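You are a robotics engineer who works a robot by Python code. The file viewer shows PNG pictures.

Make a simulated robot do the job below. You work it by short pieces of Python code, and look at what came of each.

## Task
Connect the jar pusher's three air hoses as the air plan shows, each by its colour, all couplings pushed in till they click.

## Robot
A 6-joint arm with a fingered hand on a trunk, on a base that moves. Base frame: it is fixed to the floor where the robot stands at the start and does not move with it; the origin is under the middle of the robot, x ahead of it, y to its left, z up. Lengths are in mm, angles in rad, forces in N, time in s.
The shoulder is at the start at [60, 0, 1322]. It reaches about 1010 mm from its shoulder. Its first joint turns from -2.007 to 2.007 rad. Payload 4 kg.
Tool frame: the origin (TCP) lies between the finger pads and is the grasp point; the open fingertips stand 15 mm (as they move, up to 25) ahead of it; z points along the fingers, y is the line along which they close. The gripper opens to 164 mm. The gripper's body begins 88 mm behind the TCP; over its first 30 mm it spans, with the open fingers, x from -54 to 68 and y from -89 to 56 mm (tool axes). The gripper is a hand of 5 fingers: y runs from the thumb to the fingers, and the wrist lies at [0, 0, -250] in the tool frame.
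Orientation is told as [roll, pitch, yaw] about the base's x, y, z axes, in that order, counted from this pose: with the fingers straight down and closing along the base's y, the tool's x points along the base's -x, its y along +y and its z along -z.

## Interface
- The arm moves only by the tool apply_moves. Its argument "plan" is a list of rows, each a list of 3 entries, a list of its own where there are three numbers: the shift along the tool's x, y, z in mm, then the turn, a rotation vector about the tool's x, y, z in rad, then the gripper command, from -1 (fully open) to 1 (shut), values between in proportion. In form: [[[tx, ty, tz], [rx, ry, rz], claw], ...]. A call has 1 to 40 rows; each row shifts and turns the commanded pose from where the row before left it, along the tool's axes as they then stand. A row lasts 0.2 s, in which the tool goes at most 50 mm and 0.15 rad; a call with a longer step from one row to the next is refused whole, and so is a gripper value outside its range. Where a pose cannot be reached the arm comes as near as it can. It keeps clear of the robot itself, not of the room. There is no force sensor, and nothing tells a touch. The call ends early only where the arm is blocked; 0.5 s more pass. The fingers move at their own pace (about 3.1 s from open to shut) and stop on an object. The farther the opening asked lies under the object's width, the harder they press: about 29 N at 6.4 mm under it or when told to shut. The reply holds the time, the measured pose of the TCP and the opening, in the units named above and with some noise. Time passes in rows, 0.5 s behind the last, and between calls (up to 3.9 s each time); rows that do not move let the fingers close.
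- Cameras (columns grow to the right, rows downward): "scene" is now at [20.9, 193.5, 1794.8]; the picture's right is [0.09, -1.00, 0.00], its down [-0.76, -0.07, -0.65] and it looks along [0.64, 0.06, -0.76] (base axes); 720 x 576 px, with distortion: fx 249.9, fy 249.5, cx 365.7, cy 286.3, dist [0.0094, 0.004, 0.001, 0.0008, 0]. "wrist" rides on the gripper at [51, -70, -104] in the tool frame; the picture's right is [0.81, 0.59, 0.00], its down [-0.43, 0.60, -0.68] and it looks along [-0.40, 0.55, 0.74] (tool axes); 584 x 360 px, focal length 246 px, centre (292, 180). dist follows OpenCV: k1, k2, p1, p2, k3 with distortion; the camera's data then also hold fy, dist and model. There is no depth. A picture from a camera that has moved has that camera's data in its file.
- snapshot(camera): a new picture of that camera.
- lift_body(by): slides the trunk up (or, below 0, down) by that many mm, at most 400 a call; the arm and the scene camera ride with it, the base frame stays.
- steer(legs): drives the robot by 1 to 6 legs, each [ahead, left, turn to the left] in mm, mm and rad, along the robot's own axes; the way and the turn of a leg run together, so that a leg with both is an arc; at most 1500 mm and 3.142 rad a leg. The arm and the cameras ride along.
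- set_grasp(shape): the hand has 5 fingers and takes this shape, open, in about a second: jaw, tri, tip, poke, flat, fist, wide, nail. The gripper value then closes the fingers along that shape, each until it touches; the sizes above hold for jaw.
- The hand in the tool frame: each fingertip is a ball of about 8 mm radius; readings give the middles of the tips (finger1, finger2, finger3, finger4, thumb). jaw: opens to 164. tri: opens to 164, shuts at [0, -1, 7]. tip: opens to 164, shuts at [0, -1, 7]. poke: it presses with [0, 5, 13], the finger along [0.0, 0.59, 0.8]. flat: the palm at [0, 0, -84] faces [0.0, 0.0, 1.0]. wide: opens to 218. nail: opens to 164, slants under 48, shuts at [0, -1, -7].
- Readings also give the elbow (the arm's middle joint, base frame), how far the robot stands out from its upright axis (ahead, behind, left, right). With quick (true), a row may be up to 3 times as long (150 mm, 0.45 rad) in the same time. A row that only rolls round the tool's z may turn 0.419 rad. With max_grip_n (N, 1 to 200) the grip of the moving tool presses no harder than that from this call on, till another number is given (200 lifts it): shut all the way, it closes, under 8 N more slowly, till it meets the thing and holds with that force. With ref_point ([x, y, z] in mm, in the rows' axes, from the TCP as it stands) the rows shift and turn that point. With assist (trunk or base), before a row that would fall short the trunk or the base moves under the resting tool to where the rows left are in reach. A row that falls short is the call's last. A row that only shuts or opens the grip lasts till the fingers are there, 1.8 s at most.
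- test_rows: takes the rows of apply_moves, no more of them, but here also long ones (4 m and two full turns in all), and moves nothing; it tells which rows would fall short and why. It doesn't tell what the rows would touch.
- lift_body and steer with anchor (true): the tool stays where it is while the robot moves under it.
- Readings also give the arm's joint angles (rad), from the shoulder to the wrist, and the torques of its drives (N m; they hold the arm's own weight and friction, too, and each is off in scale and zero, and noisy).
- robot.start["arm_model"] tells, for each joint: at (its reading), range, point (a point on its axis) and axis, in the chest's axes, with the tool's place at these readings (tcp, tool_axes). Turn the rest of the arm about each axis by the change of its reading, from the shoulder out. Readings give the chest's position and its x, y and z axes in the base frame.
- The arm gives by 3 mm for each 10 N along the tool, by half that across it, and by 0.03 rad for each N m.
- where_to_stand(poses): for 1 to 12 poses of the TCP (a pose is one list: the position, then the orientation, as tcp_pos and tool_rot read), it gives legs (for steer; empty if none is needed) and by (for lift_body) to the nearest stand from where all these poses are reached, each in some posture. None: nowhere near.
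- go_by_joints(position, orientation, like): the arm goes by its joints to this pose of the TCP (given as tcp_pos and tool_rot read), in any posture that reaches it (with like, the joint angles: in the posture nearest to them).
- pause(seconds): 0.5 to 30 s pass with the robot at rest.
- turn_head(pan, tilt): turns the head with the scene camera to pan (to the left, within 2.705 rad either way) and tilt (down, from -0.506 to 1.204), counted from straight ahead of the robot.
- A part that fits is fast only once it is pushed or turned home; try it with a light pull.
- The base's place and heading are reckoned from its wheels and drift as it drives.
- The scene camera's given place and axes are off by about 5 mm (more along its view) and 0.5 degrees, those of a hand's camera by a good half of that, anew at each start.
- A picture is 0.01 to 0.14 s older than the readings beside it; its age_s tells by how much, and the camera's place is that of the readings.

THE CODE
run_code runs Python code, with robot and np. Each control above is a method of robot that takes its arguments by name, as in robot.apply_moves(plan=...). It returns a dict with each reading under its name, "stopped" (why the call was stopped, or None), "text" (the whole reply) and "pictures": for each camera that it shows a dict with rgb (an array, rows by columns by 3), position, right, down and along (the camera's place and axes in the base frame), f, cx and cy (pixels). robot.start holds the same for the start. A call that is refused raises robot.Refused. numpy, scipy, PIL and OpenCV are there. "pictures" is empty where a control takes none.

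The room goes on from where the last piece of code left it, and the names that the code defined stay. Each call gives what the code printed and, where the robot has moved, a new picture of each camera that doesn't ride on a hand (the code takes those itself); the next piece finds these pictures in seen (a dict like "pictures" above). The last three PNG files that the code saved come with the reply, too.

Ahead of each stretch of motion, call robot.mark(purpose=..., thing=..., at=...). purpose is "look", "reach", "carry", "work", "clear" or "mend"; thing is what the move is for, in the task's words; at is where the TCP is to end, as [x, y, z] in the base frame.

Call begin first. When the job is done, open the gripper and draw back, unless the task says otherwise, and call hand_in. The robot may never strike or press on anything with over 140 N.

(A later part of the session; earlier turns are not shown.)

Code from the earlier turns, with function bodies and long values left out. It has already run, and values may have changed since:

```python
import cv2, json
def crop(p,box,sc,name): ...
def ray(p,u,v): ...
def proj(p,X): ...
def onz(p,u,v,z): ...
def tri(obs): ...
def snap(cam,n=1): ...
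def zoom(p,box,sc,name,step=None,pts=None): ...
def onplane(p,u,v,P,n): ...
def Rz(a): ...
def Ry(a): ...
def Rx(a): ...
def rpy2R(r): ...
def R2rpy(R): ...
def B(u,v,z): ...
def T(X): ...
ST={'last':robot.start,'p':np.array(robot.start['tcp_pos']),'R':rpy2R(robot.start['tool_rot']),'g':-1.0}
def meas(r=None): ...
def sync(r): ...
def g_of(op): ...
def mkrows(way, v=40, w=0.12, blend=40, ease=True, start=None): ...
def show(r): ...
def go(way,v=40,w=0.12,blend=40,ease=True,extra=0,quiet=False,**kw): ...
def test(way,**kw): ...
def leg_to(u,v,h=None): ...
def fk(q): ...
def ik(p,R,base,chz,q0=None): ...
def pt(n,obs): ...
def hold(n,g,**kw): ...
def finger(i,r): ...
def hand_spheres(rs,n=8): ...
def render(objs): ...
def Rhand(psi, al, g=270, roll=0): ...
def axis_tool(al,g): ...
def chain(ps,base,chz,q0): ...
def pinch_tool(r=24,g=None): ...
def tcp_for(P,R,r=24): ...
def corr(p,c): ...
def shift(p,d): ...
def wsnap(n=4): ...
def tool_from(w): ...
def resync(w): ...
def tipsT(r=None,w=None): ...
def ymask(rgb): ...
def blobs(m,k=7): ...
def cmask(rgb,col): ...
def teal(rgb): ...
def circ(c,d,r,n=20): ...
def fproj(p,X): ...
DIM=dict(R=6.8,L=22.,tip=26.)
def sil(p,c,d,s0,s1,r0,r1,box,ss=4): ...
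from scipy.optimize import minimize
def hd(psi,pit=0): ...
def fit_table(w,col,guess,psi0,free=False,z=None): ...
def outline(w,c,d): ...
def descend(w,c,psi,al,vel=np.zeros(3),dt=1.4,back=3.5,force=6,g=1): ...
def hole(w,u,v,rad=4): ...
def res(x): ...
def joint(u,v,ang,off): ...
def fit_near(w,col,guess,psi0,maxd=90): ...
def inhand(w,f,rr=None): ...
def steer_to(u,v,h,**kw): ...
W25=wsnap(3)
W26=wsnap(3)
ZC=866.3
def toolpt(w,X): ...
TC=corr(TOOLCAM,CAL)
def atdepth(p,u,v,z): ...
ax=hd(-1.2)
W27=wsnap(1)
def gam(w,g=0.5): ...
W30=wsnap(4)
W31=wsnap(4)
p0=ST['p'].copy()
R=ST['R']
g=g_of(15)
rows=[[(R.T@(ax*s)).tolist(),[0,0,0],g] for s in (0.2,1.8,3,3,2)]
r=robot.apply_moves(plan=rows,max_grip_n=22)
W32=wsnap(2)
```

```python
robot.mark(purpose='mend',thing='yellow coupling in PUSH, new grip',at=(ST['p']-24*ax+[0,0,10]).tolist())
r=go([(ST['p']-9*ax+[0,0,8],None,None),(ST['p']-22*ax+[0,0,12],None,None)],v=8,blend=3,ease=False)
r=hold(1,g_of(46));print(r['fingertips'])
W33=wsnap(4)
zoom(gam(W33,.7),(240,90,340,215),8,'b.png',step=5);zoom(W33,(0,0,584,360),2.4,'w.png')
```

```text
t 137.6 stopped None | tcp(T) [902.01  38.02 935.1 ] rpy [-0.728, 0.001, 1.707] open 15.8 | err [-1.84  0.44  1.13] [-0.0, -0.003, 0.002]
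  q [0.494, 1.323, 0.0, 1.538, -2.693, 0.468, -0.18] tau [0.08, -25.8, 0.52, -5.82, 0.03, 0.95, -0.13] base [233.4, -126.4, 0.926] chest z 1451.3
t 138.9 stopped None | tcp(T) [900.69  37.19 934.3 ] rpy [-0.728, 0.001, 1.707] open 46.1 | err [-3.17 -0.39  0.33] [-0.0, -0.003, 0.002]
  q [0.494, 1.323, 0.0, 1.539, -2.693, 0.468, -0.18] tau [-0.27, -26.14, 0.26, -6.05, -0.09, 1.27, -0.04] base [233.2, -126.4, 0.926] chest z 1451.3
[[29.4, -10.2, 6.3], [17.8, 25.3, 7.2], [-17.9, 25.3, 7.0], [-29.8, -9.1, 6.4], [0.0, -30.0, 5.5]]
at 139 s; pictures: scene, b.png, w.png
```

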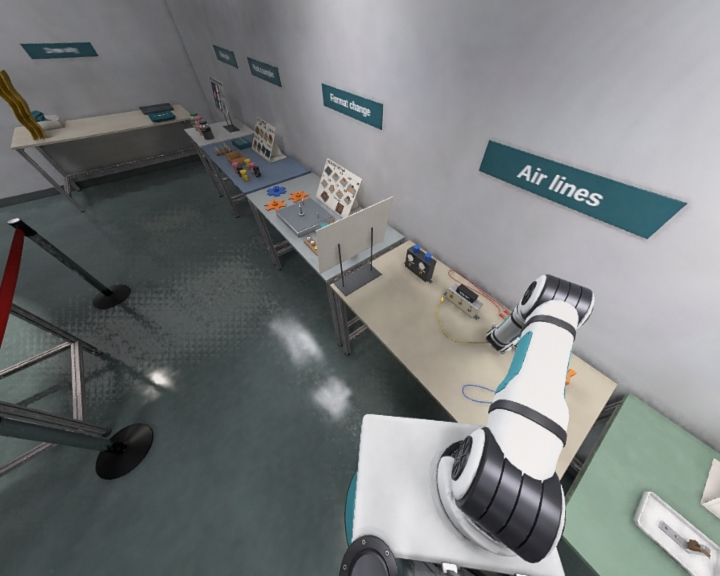

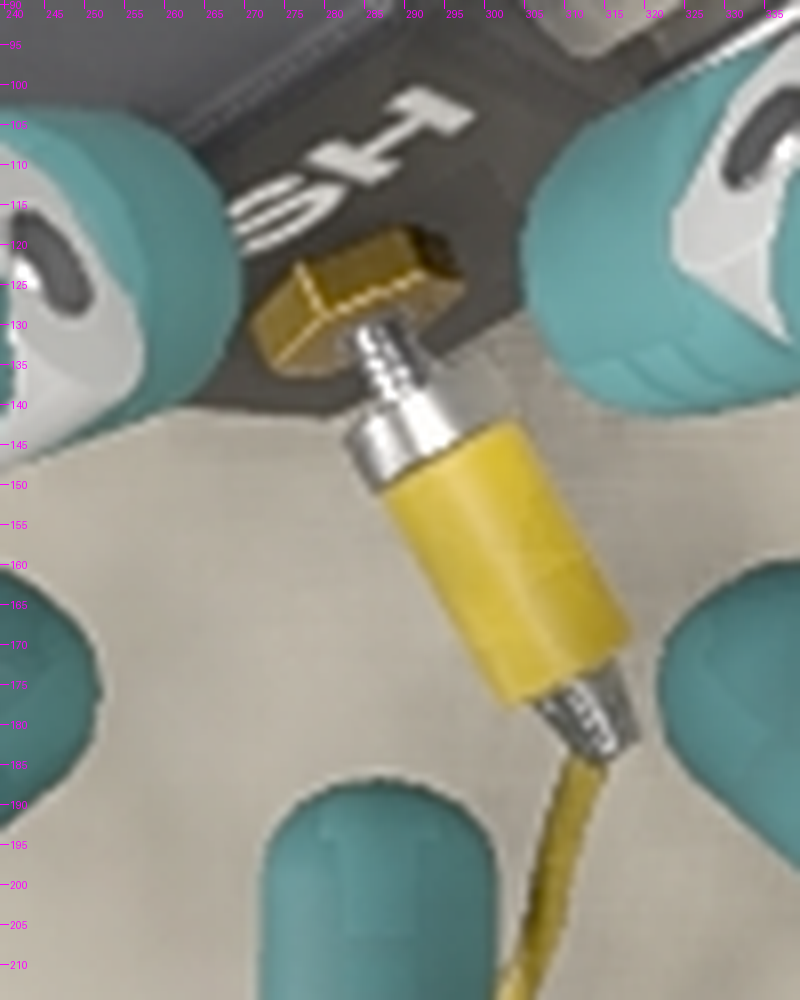

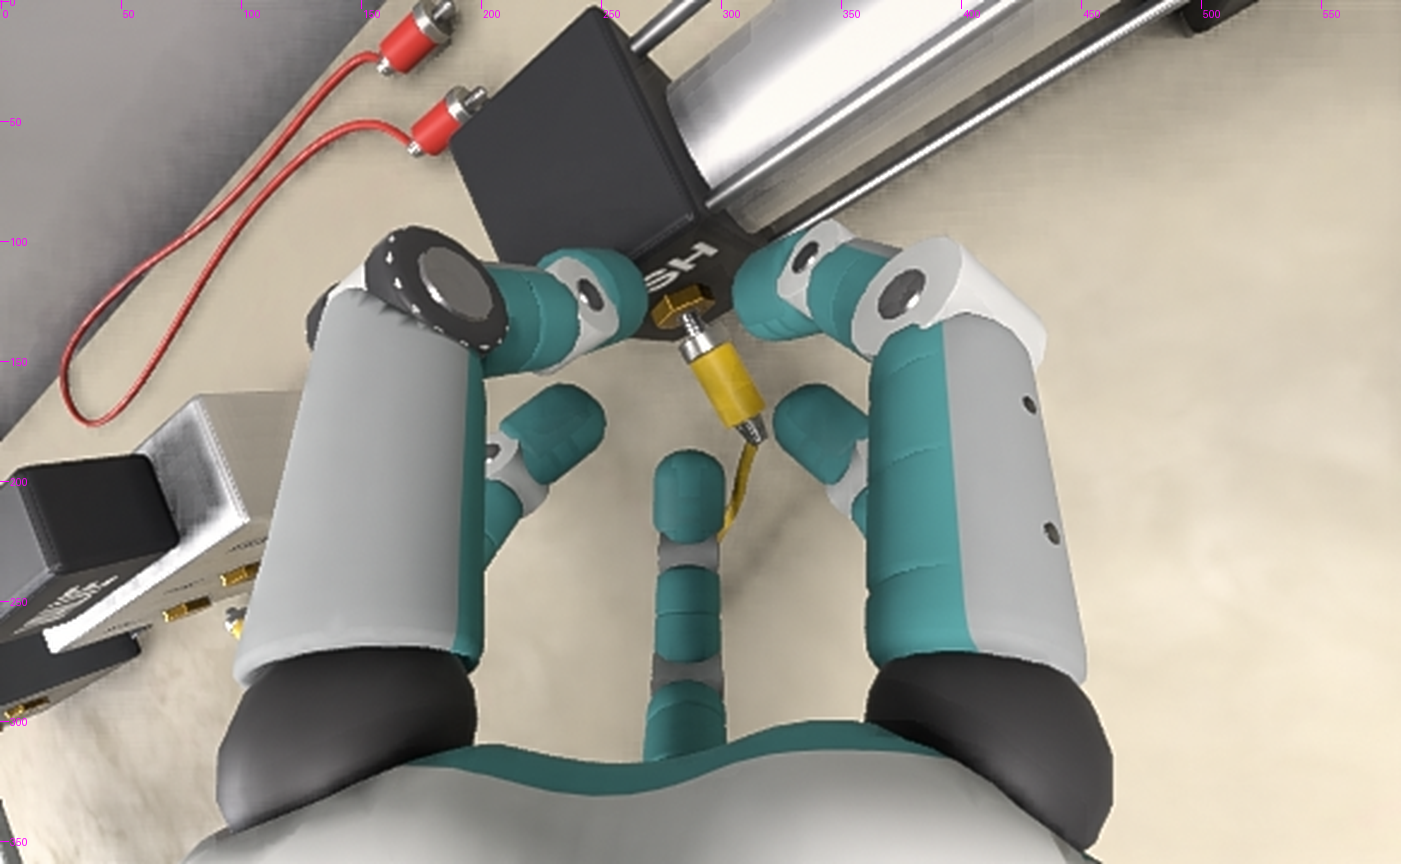

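```python
H=onz(W33,286.6,130.8,900.5);print(T(H),'depth',(H-W33['position'])@W33['along'])
pt('hole',[(W25,247.2,58.3),(W26,272.2,111.2),(W27,281.8,126),(W33,286.6,130.8)])
for pit,yaw in [(0,-1.2),(6,-1.2),(0,3)]:
    d=hd(yaw,pit);c=H-d*(DIM['tip']-2.5);print(pit,yaw,fproj(W33,[H-41*d,c-d*DIM['L']/2,c+d*DIM['L']/2]).round(1).tolist())
def fit3(w,col,H,x0=(2.5,-1.2,0),free_depth=False):
    m=cmask(w['rgb'],col);c=fproj(w,H-24*hd(0))[0];box=[int(c[0]-35),int(c[1]-35),int(c[0]+35),int(c[1]+35)];sl=np.s_[box[1]:box[3],box[0]:box[2]]
    mo=cv2.morphologyEx(m.astype(np.uint8),cv2.MORPH_OPEN,cv2.getStructuringElement(cv2.MORPH_ELLIPSE,(9,9)))
    n,l,st,cc=cv2.connectedComponentsWithStats(mo);i=1+np.argmin(np.linalg.norm(cc[1:]-c,axis=1));mo=(l==i).astype(np.uint8)
    M=(m&(cv2.dilate(mo,np.ones((5,5),np.uint8))>0))[sl].astype(float);wt=1-cv2.dilate(teal(w['rgb']).astype(np.uint8),np.ones((3,3),np.uint8))[sl].astype(float)
    def cost(x):
        d=hd(x[1],x[2]);cc=H-d*(DIM['tip']-x[0]);L_=DIM['L'];S=sil(w,cc,d,-L_/2,L_/2,DIM['R'],DIM['R'],box)
        if (w['position']-cc)@d<-L_/2: S=S*(1-sil(w,cc,d,-L_/2-7,-L_/2,3,5,box))
        return (((S-M)**2)*wt).sum()
    x0=np.array(x0,float);s=minimize(cost,x0,method='Nelder-Mead',options=dict(initial_simplex=np.vstack([x0,x0+np.diag([2,3,5])]),xatol=.03,fatol=.03));return s.x,s.fun
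print(fit3(W33,'y',H),fit3(W33,'y',H,(2.5,-1,8)))
```

```text
[930.94  39.55 900.5 ] depth 169.02289753464092
hole [930.37  39.65 901.37] [0.3, 0.4, 0.6, 0.5]
0 -1.2 [[311.5, 185.1], [307.1, 175.6], [294.2, 147.4]]
6 -1.2 [[313.3, 184.1], [308.7, 175.0], [294.9, 147.3]]
0 3 [[315.2, 183.2], [310.2, 174.0], [295.3, 146.7]]
(array([2.61, 1.41, 7.04]), np.float64(15.109050365244137)) (array([2.64, 1.42, 7.15]), np.float64(15.111833910034601))
at 139 s; pictures: none, as the robot has not moved
```

```python
resync(W33);H=B(930.7,39.6,900.8);d=hd(1.4,6.5)
P=H-d*(DIM['tip']-2.6+DIM['L']/2+5.0);P[2]-=0.5;print(T(P))
Ri=Rhand(-1.2,44)
tgt=tcp_for(P,Ri,17)
robot.mark(purpose='reach',thing='yellow coupling in PUSH, by its tail',at=tgt.tolist())
r=go([(tgt+[0,0,10],Ri,g_of(28)),(tgt,Ri,None)],v=6,blend=2,ease=False);print(r['fingertips'][1:3],tipsT()[1:3])
W34=wsnap(2);zoom(gam(W34,.7),(240,90,340,215),8,'a.png',step=5)
```

```text
[892.11  38.66 895.9 ]
t 140.3 stopped None | tcp(T) [897.92  38.37 908.8 ] rpy [-0.766, -0.002, 1.679] open 27.8 | err [ 0.78 -0.18 -1.69] [0.002, 0.002, -0.004]
  q [0.476, 1.403, 0.0, 1.487, -2.667, 0.538, -0.159] tau [-0.35, -25.13, 0.24, -5.1, -0.11, 1.08, -0.06] base [233.3, -126.4, 0.926] chest z 1451.3
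[[11.4, 15.1, 4.5], [-11.9, 14.9, 5.1]] [[889.88  27.19 895.07]
 [891.01  50.47 894.82]]
at 141 s; pictures: scene, a.png
```

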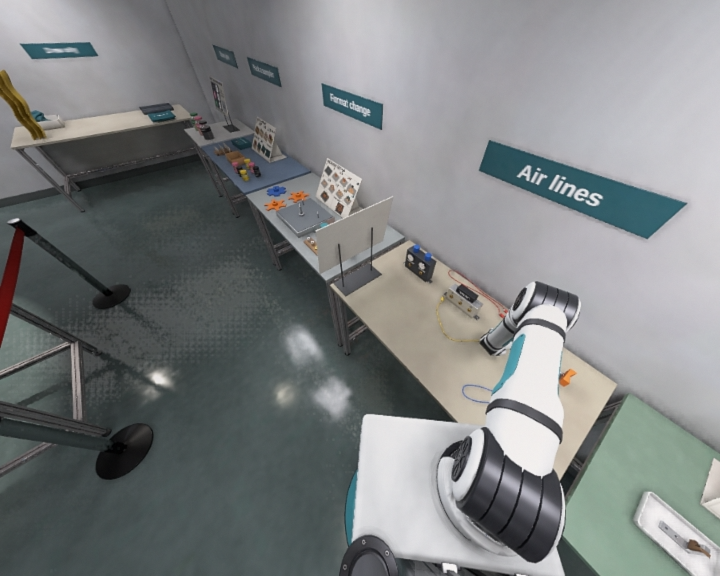

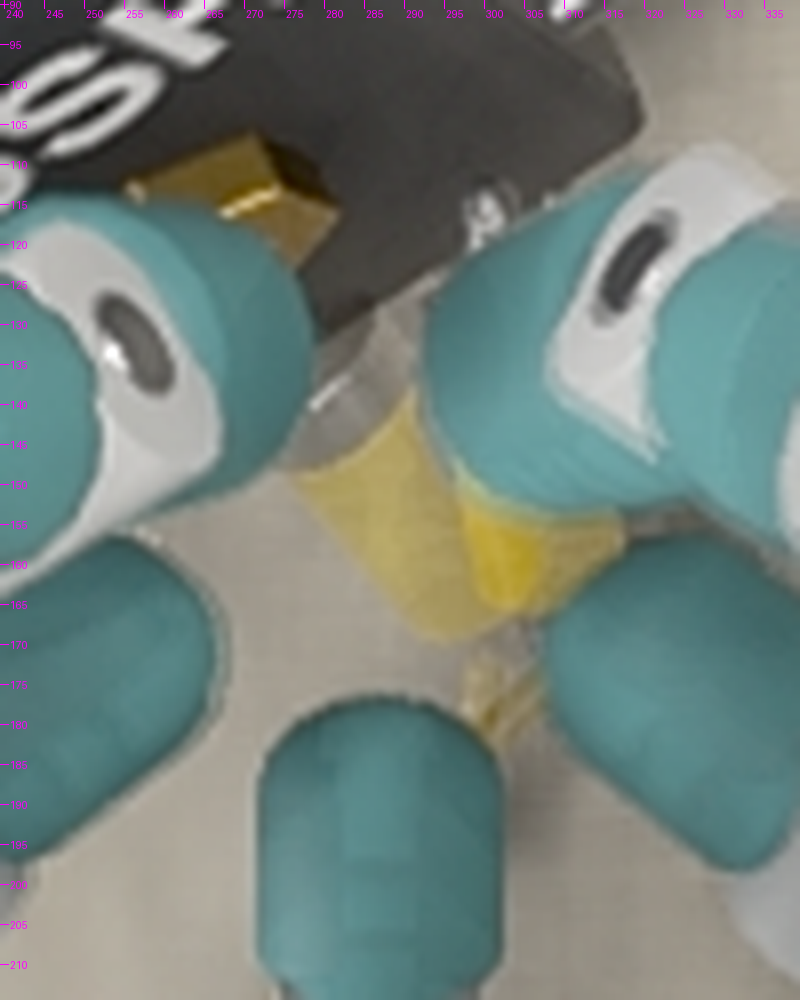

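```python
W35=wsnap(1);zoom(W35,(0,0,584,360),2.4,'w.png');S35=snap('scene',3);zoom(S35,(400,260,560,420),7,'a.png')
```

```text
at 141 s; pictures: w.png, a.png
```

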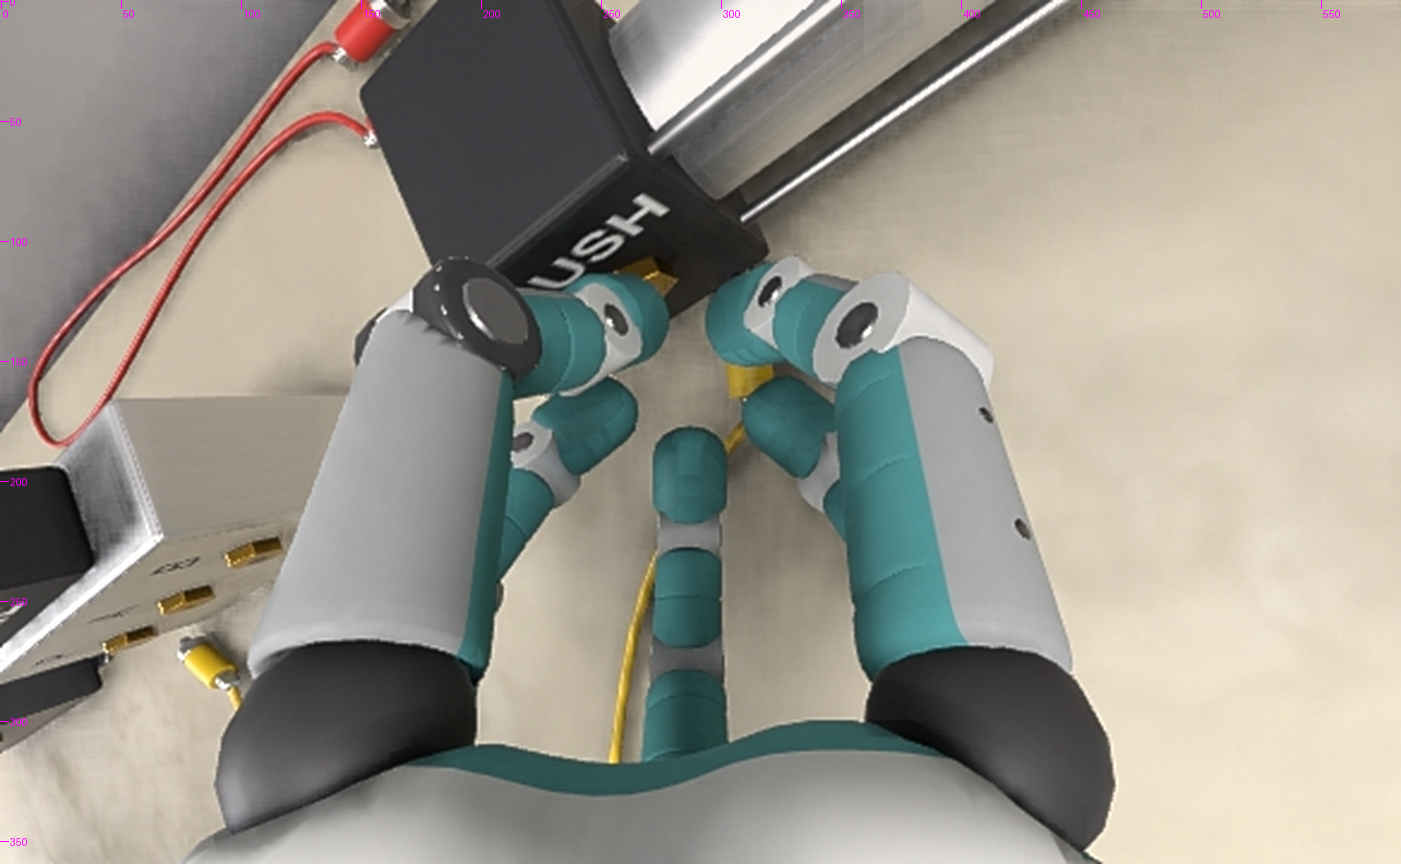

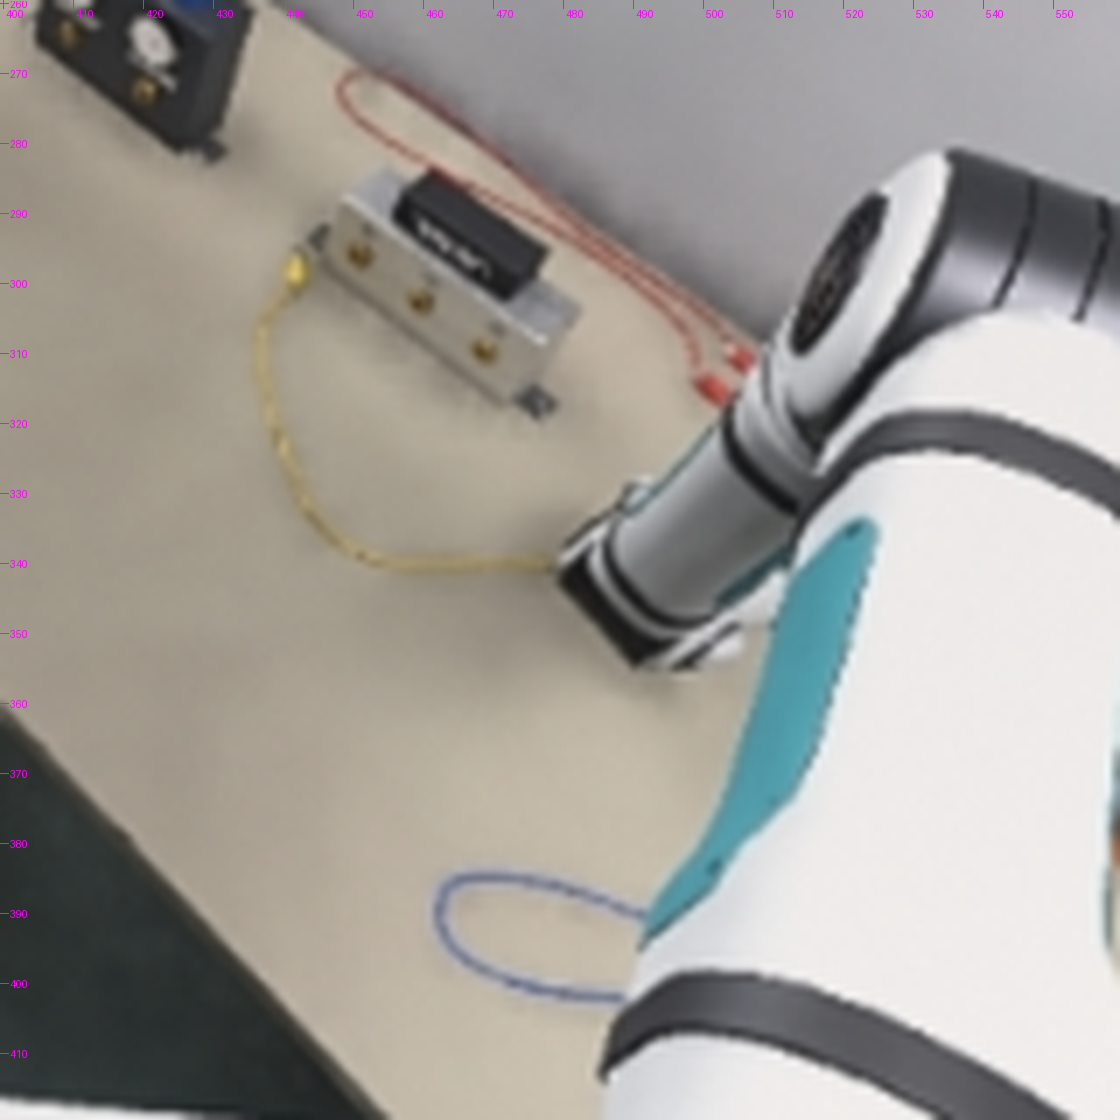

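```python
print(T(onz(W35,312,165,ZC)),T(onz(W35,311.5,153,ZC)))
AL=51
c0=onz(W35,312,165,ZC)+DIM['L']/2*hd(-25)
resync(W35);R=Rhand(-25,AL);P=c0-13*hd(-25)+7*hd(-115);P[2]=ZC+20
robot.mark(purpose='mend',thing='yellow hose, first coupling',at=tcp_for(P-[0,0,19],R,24).tolist())
r=go([(tcp_for(P,R,24),R,g_of(32))],v=20,w=.14,ease=False,max_grip_n=6)
w1=wsnap(1);f1=fit_near(w1,'y',c0,-25,40);print(T(f1[0]),f1[1:3]);w2=wsnap(1);w2=wsnap(1);f2=fit_near(w2,'y',c0,f1[1],40);print(T(f2[0]),f2[1:3])
zoom(gam(w2,.8),(220,80,370,230),7,'a.png',pts=outline(w2,f2[0],hd(f2[1])))
```

```text
[901.11  38.37 866.3 ] [908.68  34.75 866.3 ]
t 142.1 stopped None | tcp(T) [901.46  28.61 905.3 ] rpy [-0.89, -0.005, 1.266] open 31.3 | err [-0.71 -1.54 -0.49] [0.005, -0.001, -0.001]
  q [0.351, 1.508, 0.0, 1.318, -2.002, 0.721, -0.365] tau [0.19, -25.9, 0.62, -5.73, -0.3, 1.08, -0.11] base [233.3, -126.4, 0.926] chest z 1450.8
[911.57  31.98 866.3 ] (np.float64(-22.311242133077176), np.float64(37.8))
[911.56  31.96 866.3 ] (np.float64(-22.033790251554613), np.float64(36.9))
at 142 s; pictures: scene, a.png
```

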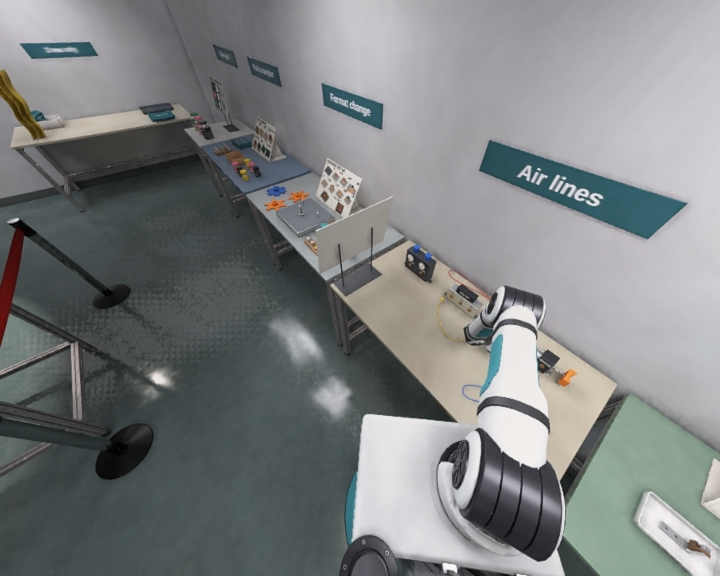

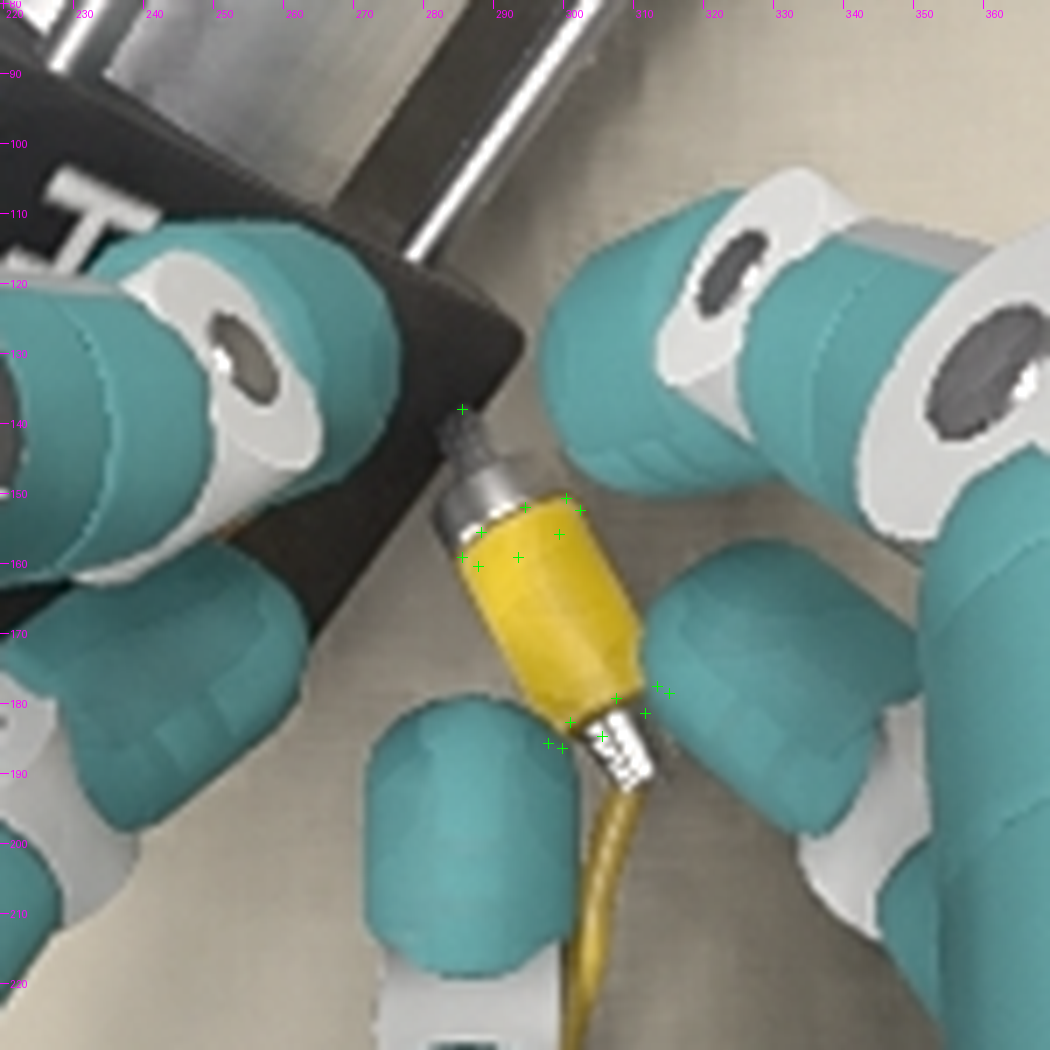

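```python
AL=52;resync(w2);psi=-22.5;R=Rhand(psi,AL);d=hd(f2[1])
P=f2[0]-(DIM['L']/2-2.0)*d;P[2]=868.6
tgt=tcp_for(P,R,24)
r=go([(tgt-9*d+[0,0,12],R,None),(tgt-9*d+[0,0,1],R,None),(tgt,R,None)],v=6,blend=1,ease=False);print(r['fingertips'],tipsT()[1:3])
W36=wsnap(2);f=fit_near(W36,'y',f2[0],f2[1],40);print(T(f[0]),f[1:3],inhand(W36,f))
zoom(gam(W36,.8),(220,80,370,230),7,'a.png',pts=outline(W36,f[0],hd(f[1])))
```

```text
t 143.5 stopped None | tcp(T) [905.51  33.32 889.3 ] rpy [-0.904, 0.003, 1.307] open 31.6 | err [-3.98  0.58  1.09] [-0.002, 0.004, -0.004]
  q [0.353, 1.564, 0.0, 1.255, -2.042, 0.717, -0.374] tau [1.65, -26.17, 0.33, -7.19, -0.6, 1.12, -0.08] base [233.1, -126.3, 0.928] chest z 1451.3
[[22.3, -6.8, 6.6], [13.6, 19.3, 5.8], [-14.1, 19.0, 5.9], [-22.0, -7.2, 7.3], [0.4, -20.3, 4.8]] [[893.43  23.57 870.59]
 [904.38  49.02 870.68]]
[911.1   32.23 866.3 ] (np.float64(-20.682131192461533), np.float64(24.9)) {'ahead_of_rear': -2.3, 'left': -1.8, 'tipz': 870.2}
at 143 s; pictures: scene, a.png
```

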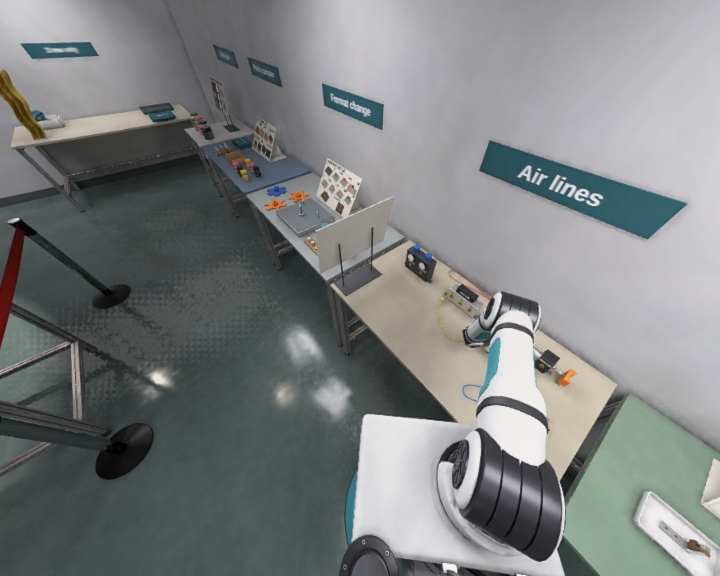

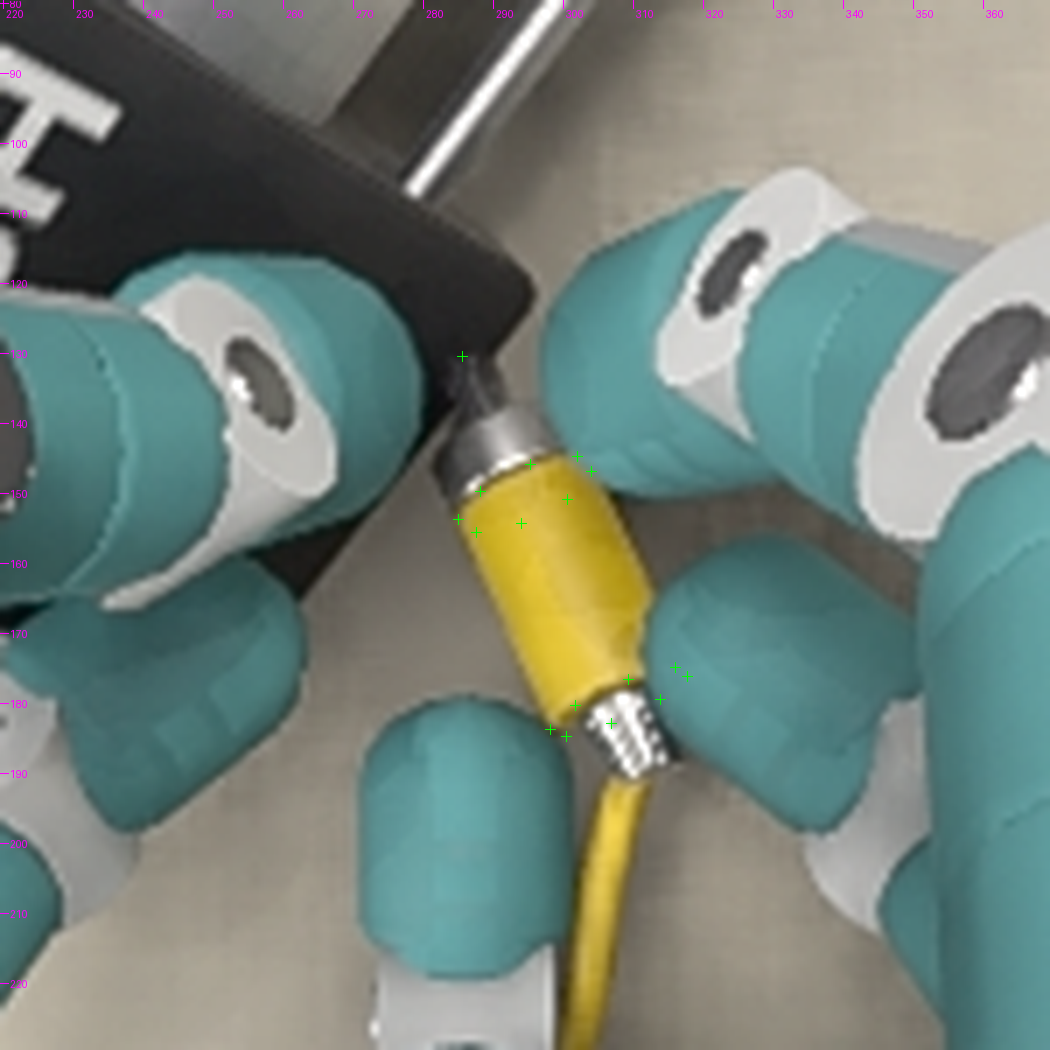

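```python
r=go([(ST['p']+7*d+1.0*hd(psi-90)+[0,0,-2.0],None,None)],v=4,ease=False);print(r['fingertips'],tipsT()[1:3])
W37=wsnap(2);f=fit_near(W37,'y',f2[0],f2[1],40);print(T(f[0]),f[1:3],inhand(W37,f))
zoom(gam(W37,.8),(220,80,370,230),7,'a.png',pts=outline(W37,f[0],hd(f[1])))
```

```text
t 144.4 stopped None | tcp(T) [907.82  31.7  888.4 ] rpy [-0.906, 0.004, 1.307] open 30.7 | err [-7.78  2.51  2.19] [-0.003, 0.003, -0.004]
  q [0.36, 1.571, 0.0, 1.239, -2.042, 0.714, -0.38] tau [3.19, -25.47, 0.25, -9.82, -1.22, 0.92, -0.36] base [233.1, -126.4, 0.928] chest z 1451.4
[[22.3, -6.8, 6.6], [13.3, 18.0, 5.8], [-14.6, 17.8, 6.5], [-22.0, -7.2, 7.3], [-0.1, -20.0, 4.6]] [[896.62  21.89 870.71]
 [908.03  47.36 870.32]]
[912.57  32.62 866.3 ] (np.float64(-23.320006593270616), np.float64(32.1)) {'ahead_of_rear': 1.8, 'left': 0.5, 'tipz': 871.5}
at 144 s; pictures: scene, a.png
```

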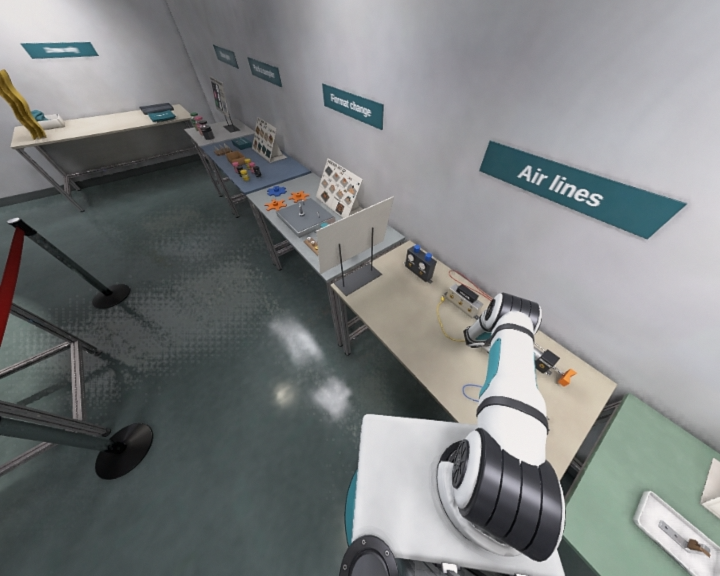

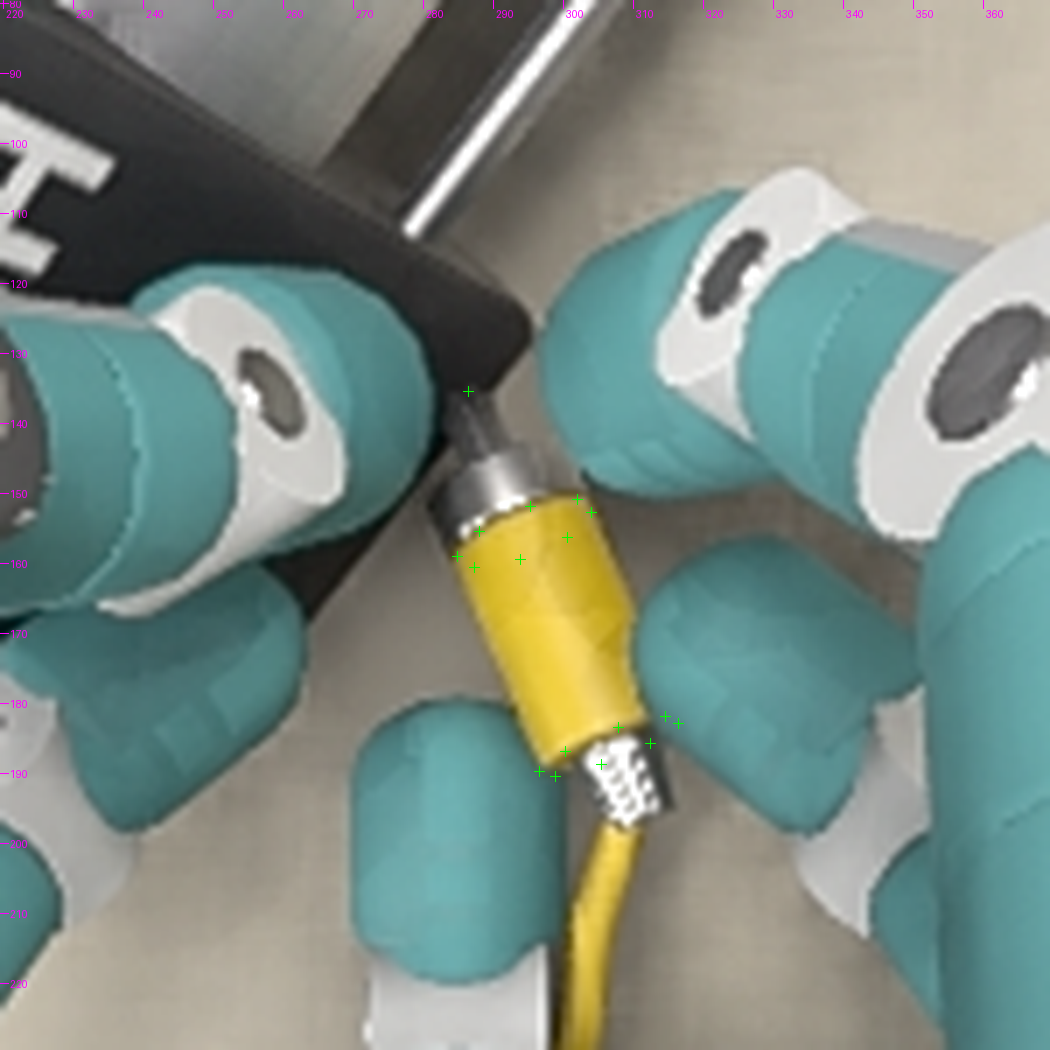

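```python
import inspect
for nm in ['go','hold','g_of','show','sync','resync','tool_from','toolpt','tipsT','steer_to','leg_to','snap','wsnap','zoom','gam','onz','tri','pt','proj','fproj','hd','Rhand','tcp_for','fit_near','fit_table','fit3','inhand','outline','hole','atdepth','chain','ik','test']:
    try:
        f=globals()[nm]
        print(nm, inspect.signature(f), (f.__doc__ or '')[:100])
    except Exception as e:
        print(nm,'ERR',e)
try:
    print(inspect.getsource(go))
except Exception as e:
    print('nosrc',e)
print(ST.keys(), ST['p'], ST['g'])
print(DIM, TC)
w=wsnap(38)
print(type(w), w.keys())
```

```text
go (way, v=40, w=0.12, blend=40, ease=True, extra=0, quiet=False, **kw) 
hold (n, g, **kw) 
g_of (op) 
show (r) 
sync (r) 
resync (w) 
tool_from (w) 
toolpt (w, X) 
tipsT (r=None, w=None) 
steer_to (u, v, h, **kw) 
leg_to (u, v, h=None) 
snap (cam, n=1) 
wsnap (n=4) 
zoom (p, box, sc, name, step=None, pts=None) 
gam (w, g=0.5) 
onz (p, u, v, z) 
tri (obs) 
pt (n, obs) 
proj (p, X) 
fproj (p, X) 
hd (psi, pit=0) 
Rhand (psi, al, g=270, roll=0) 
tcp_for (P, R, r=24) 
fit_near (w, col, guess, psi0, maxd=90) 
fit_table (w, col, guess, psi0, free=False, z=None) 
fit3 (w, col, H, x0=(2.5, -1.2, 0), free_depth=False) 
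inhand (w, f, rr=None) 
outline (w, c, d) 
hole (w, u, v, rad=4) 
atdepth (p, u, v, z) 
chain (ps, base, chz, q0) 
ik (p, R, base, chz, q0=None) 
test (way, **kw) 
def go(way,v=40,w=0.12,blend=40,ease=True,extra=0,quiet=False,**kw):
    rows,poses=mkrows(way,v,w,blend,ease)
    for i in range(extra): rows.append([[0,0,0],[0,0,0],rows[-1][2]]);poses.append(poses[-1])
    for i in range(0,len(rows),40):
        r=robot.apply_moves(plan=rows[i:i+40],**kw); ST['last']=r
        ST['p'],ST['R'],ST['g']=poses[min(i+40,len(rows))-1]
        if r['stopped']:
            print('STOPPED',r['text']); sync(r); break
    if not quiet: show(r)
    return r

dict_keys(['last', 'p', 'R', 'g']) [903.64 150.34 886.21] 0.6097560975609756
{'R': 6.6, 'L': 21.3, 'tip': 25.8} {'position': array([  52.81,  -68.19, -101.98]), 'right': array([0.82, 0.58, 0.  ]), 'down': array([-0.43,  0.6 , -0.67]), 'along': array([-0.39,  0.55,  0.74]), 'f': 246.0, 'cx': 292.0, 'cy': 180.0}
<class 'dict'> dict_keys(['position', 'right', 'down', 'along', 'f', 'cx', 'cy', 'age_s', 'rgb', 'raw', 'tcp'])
at 144 s; pictures: none, as the robot has not moved
```

```python
from PIL import Image
Image.fromarray(np.clip(w['rgb'],0,255).astype(np.uint8)).resize((1168,720),Image.LANCZOS).save('w.png')
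```

```text
at 144 s; pictures: w.png
```

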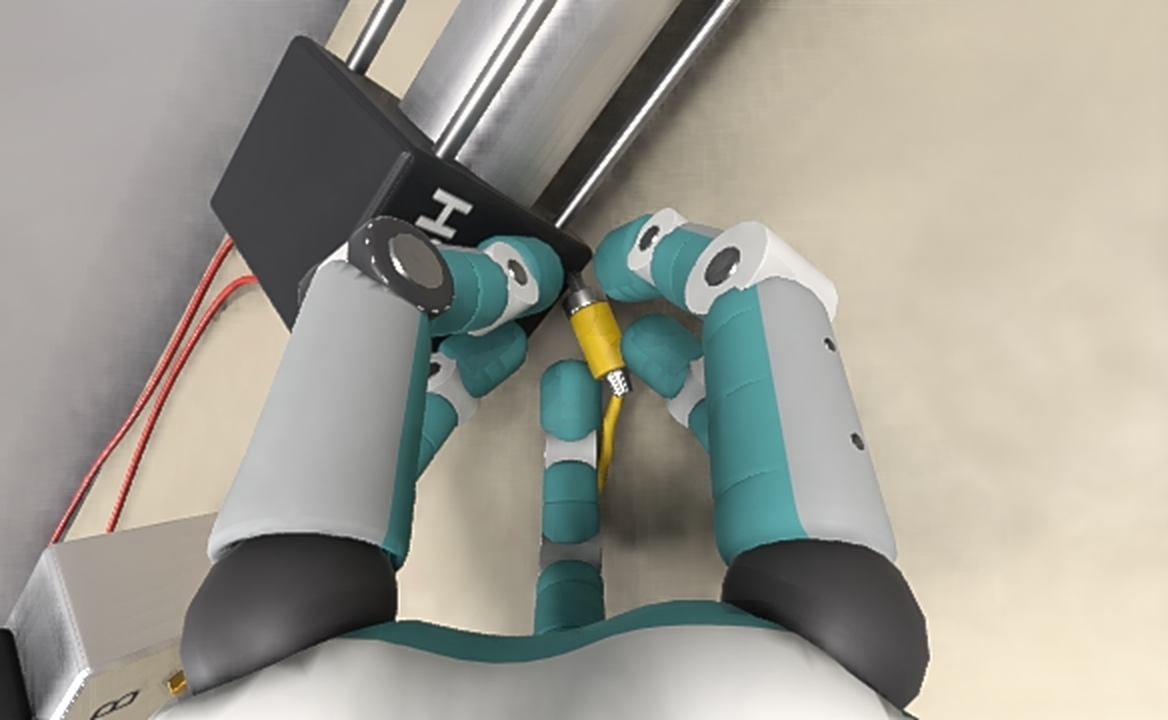

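```python
print(ST['last']['text'])
print(np.round(tipsT(w=w),1))
print(np.round(ST['last']['fingertips'],1))
f=fit_near(w,'y',B(912.5,32.6,ZC),-23); print(T(f[0]),f[1:], inhand(w,f))
zoom(w,(230,90,370,230),7,'w.png')
```

```text
time_s: 144.4
tcp_pos: [895.6, 151.8, 888.4]
tool_rot: [-0.906, 0.004, 1.307]
opening: 30.7
shape: jaw
fingertips: [[22.3, -6.8, 6.6], [13.3, 18.0, 5.8], [-14.6, 17.8, 6.5], [-22.0, -7.2, 7.3], [-0.1, -20.0, 4.6]]
joint angles: [0.36, 1.571, 0.0, 1.239, -2.042, 0.714, -0.38]
joint torques: [3.19, -25.47, 0.25, -9.82, -1.22, 0.92, -0.36]
elbow: [564.8, 111.1, 1415.0]
joints allow a turn about the tool's z of: [3.316, -2.618]
trunk travel left (down, up): [-980.0, 10.0]
robot x, y, heading: [233.1, -126.4, 0.928]
stands out: [675.0, 342.0, 316.0, 395.0]
chest position: [230.6, -124.4, 1451.4]
chest axes: [[0.5983, 0.8013, -0.0004], [-0.8013, 0.5983, -0.0017], [-0.0011, 0.0013, 1.0]]
head pan, tilt: [0.091, 0.866]
[[909.8   8.5 890.6]
 [898.6  23.  871.6]
 [910.   48.4 871.3]
 [927.7  49.1 890.4]
 [924.6  26.7 902.2]]
[[ 22.3  -6.8   6.6]
 [ 13.3  18.    5.8]
 [-14.6  17.8   6.5]
 [-22.   -7.2   7.3]
 [ -0.1 -20.    4.6]]
[912.53  32.58 866.3 ] (np.float64(-23.674719229105364), np.float64(31.7), array([], dtype=float64)) {'ahead_of_rear': 1.8, 'left': 0.5, 'tipz': 871.5}
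at 144 s; pictures: w.png
```

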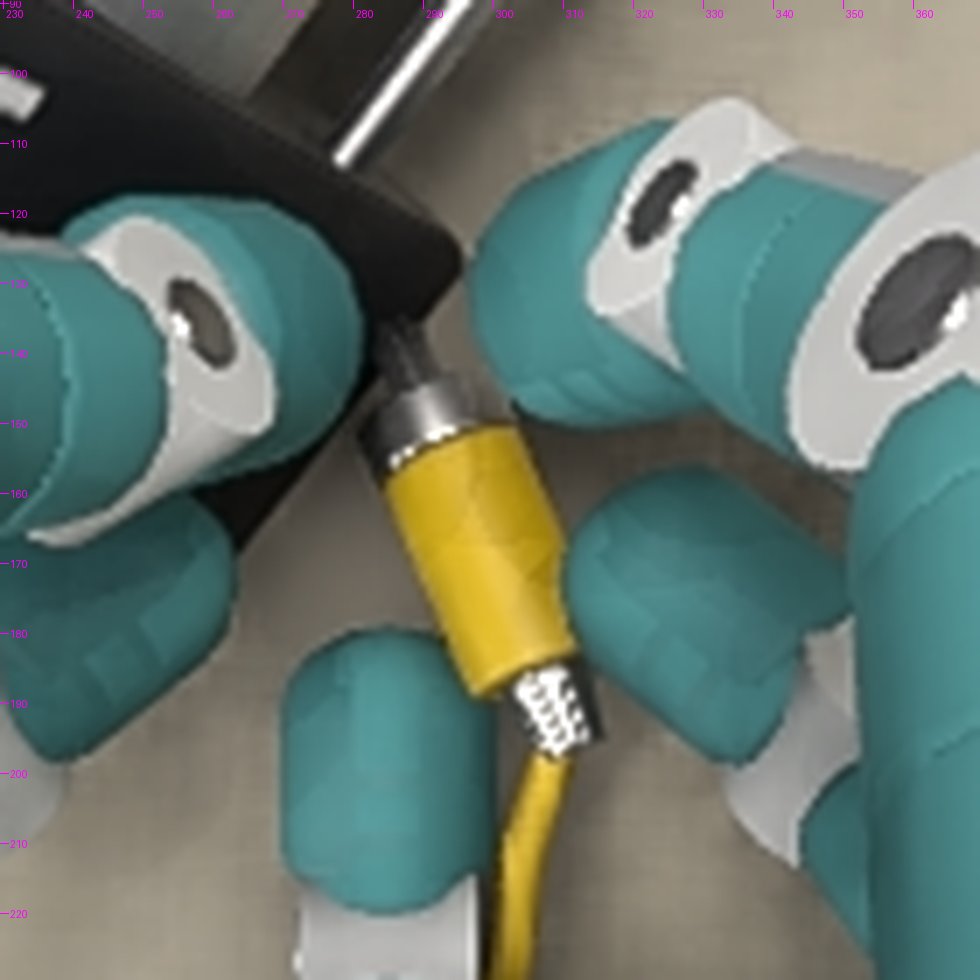

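```python
H=B(930.7,39.6,900.8);dH=hd(-1.2);AL=52
Rin=Rhand(-1.2,AL)
Ppre=H-dH*(34+6)+np.array([0,0,3.])
ppre=tcp_for(Ppre,Rin,24)
print(T(ST['p']),T(ppre))
b=ST['last']['robot x, y, heading']
print(chain([(ST['p'],ST['R']),(ppre,Rin),(ppre+dH*25,Rin)],b,1451.4,ST['last']['joint angles']))
robot.mark(purpose='mend',thing='yellow hose coupling',at=(ST['p']-3*hd(-23)+[0,0,-3]).tolist())
go([(ST['p']-3*hd(-23)+[0,0,-3],None,None)],v=5,ease=False,max_grip_n=6)
hold(2,g_of(24),max_grip_n=6)
Wa=wsnap(2);ra=ST['last']
f=fit_near(Wa,'y',B(912.5,32.6,ZC),-23); ih=inhand(Wa,f);print(T(f[0]),f[1:],ih,np.round(ra['fingertips'],1).tolist())
if ih['tipz']<870.8 and 0.5<ih['ahead_of_rear']<8:
    robot.mark(purpose='carry',thing='yellow hose coupling to pusher port PUSH',at=ppre.tolist())
    p0=tool_from(Wa)[0]
    go([(p0-hd(-15)*12+[0,0,9],None,None),(ppre-dH*3,Rin,None),(ppre,Rin,None)],v=14,w=0.11,blend=10)
    Wb=wsnap(3);rb=ST['last'];print(np.round(rb['fingertips'],1).tolist())
    zoom(Wb,(240,90,350,210),8,'wb.png',pts=fproj(Wb,H))
zoom(Wa,(240,90,350,210),8,'wa.png')
```

```text
[915.6   29.19 886.21] [897.14  40.3  923.41]
[([0.45, 1.42, 0.0, 1.52, -2.7, 0.73, -0.11], 'minlim', 0.16, 'jump', 0.07, 'err', 0, 'elbow', [590.0, 5.0, 1466.0], 'wrist', [700.0, 44.0, 1077.0]), ([0.47, 1.44, 0.0, 1.44, -2.7, 0.67, -0.14], 'minlim', 0.16, 'jump', 0.01, 'err', 0, 'elbow', [592.0, -1.0, 1458.0], 'wrist', [725.0, 44.0, 1077.0])]
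t 145.1 stopped None | tcp(T) [907.73  30.29 886.5 ] rpy [-0.899, -0.001, 1.303] open 31.0 | err [-5.1  -0.06  3.29] [0.003, 0.008, -0.008]
  q [0.36, 1.573, 0.0, 1.239, -2.042, 0.709, -0.375] tau [-0.38, -24.0, 0.46, -8.35, -1.29, -0.33, -0.46] base [233.4, -126.5, 0.926] chest z 1451.8
t 146.4 stopped None | tcp(T) [909.95  31.01 884.8 ] rpy [-0.904, 0.005, 1.309] open 22.6 | err [-2.89  0.65  1.59] [-0.004, 0.005, -0.002]
  q [0.361, 1.581, 0.0, 1.227, -2.047, 0.712, -0.382] tau [0.15, -23.85, 0.41, -5.84, -0.49, 0.22, -0.1] base [233.3, -126.3, 0.926] chest z 1452.0
[913.   32.4 866.3] (np.float64(-23.420198639584314), np.float64(14.6), array([], dtype=float64)) {'ahead_of_rear': 7.1, 'left': 0.6, 'tipz': 872.6} [[19.1, -6.7, 6.8], [13.5, 12.8, 6.1], [-13.7, 12.5, 6.3], [-19.2, -6.4, 5.5], [0.2, -16.7, 4.7]]
at 146 s; pictures: scene, wa.png
```

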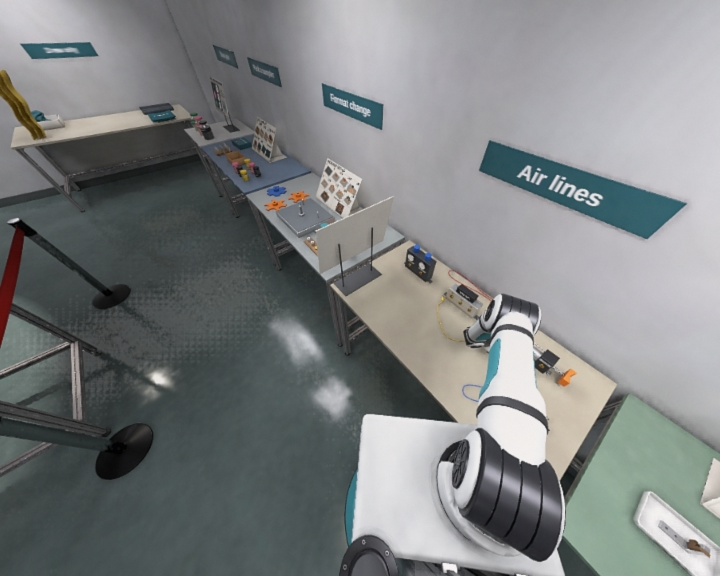

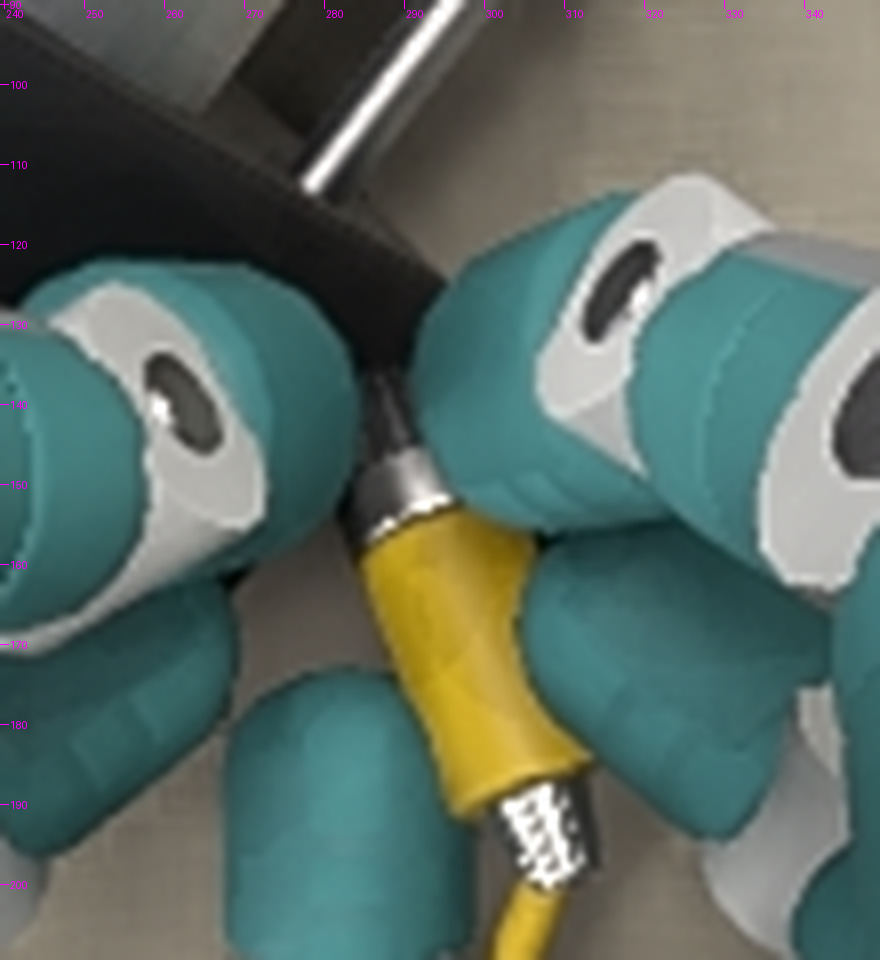

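```python
def ray_tool(u,v):
    d=TC['along']+TC['right']*(u-292)/246+TC['down']*(v-180)/246
    return TC['position'],d
def on_side(u,v,az,off):
    # finger plane at azimuth az (deg), side face offset off along tangential dir
    e=np.array([np.cos(np.radians(az)),np.sin(np.radians(az)),0]);t=np.array([-e[1],e[0],0])
    o,d=ray_tool(u,v);s=(off-o@t)/(d@t);X=o+s*d;return round(X@e,1),round(X[2],1)
for off in [7,8,9,10]:
    print(off,'thumb dip',on_side(263,140,270,off),'f1 dip',on_side(317,126,-18,-off))
for off in [9,10,11,12]:
    print(off,'w38 thumb pip',on_side(201,131,270,off),'f1 pip',on_side(362,132,-18,-off), 'f1 dip',on_side(324,118.5,-18,-off+2))
Image.fromarray(Wa['rgb']).resize((1168,720),Image.LANCZOS).save('w.png')
```

```text
7 thumb dip (np.float64(26.2), np.float64(-9.2)) f1 dip (np.float64(33.5), np.float64(-6.6))
8 thumb dip (np.float64(27.2), np.float64(-11.2)) f1 dip (np.float64(34.4), np.float64(-8.9))
9 thumb dip (np.float64(28.1), np.float64(-13.2)) f1 dip (np.float64(35.3), np.float64(-11.2))
10 thumb dip (np.float64(29.0), np.float64(-15.2)) f1 dip (np.float64(36.2), np.float64(-13.5))
9 w38 thumb pip (np.float64(52.7), np.float64(-39.2)) f1 pip (np.float64(52.6), np.float64(-38.7)) f1 dip (np.float64(38.0), np.float64(-6.7))
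10 w38 thumb pip (np.float64(53.0), np.float64(-40.6)) f1 pip (np.float64(53.1), np.float64(-40.3)) f1 dip (np.float64(38.8), np.float64(-9.0))
11 w38 thumb pip (np.float64(53.4), np.float64(-42.1)) f1 pip (np.float64(53.6), np.float64(-41.9)) f1 dip (np.float64(39.6), np.float64(-11.3))
12 w38 thumb pip (np.float64(53.8), np.float64(-43.5)) f1 pip (np.float64(54.0), np.float64(-43.5)) f1 dip (np.float64(40.4), np.float64(-13.6))
at 146 s; pictures: w.png
```

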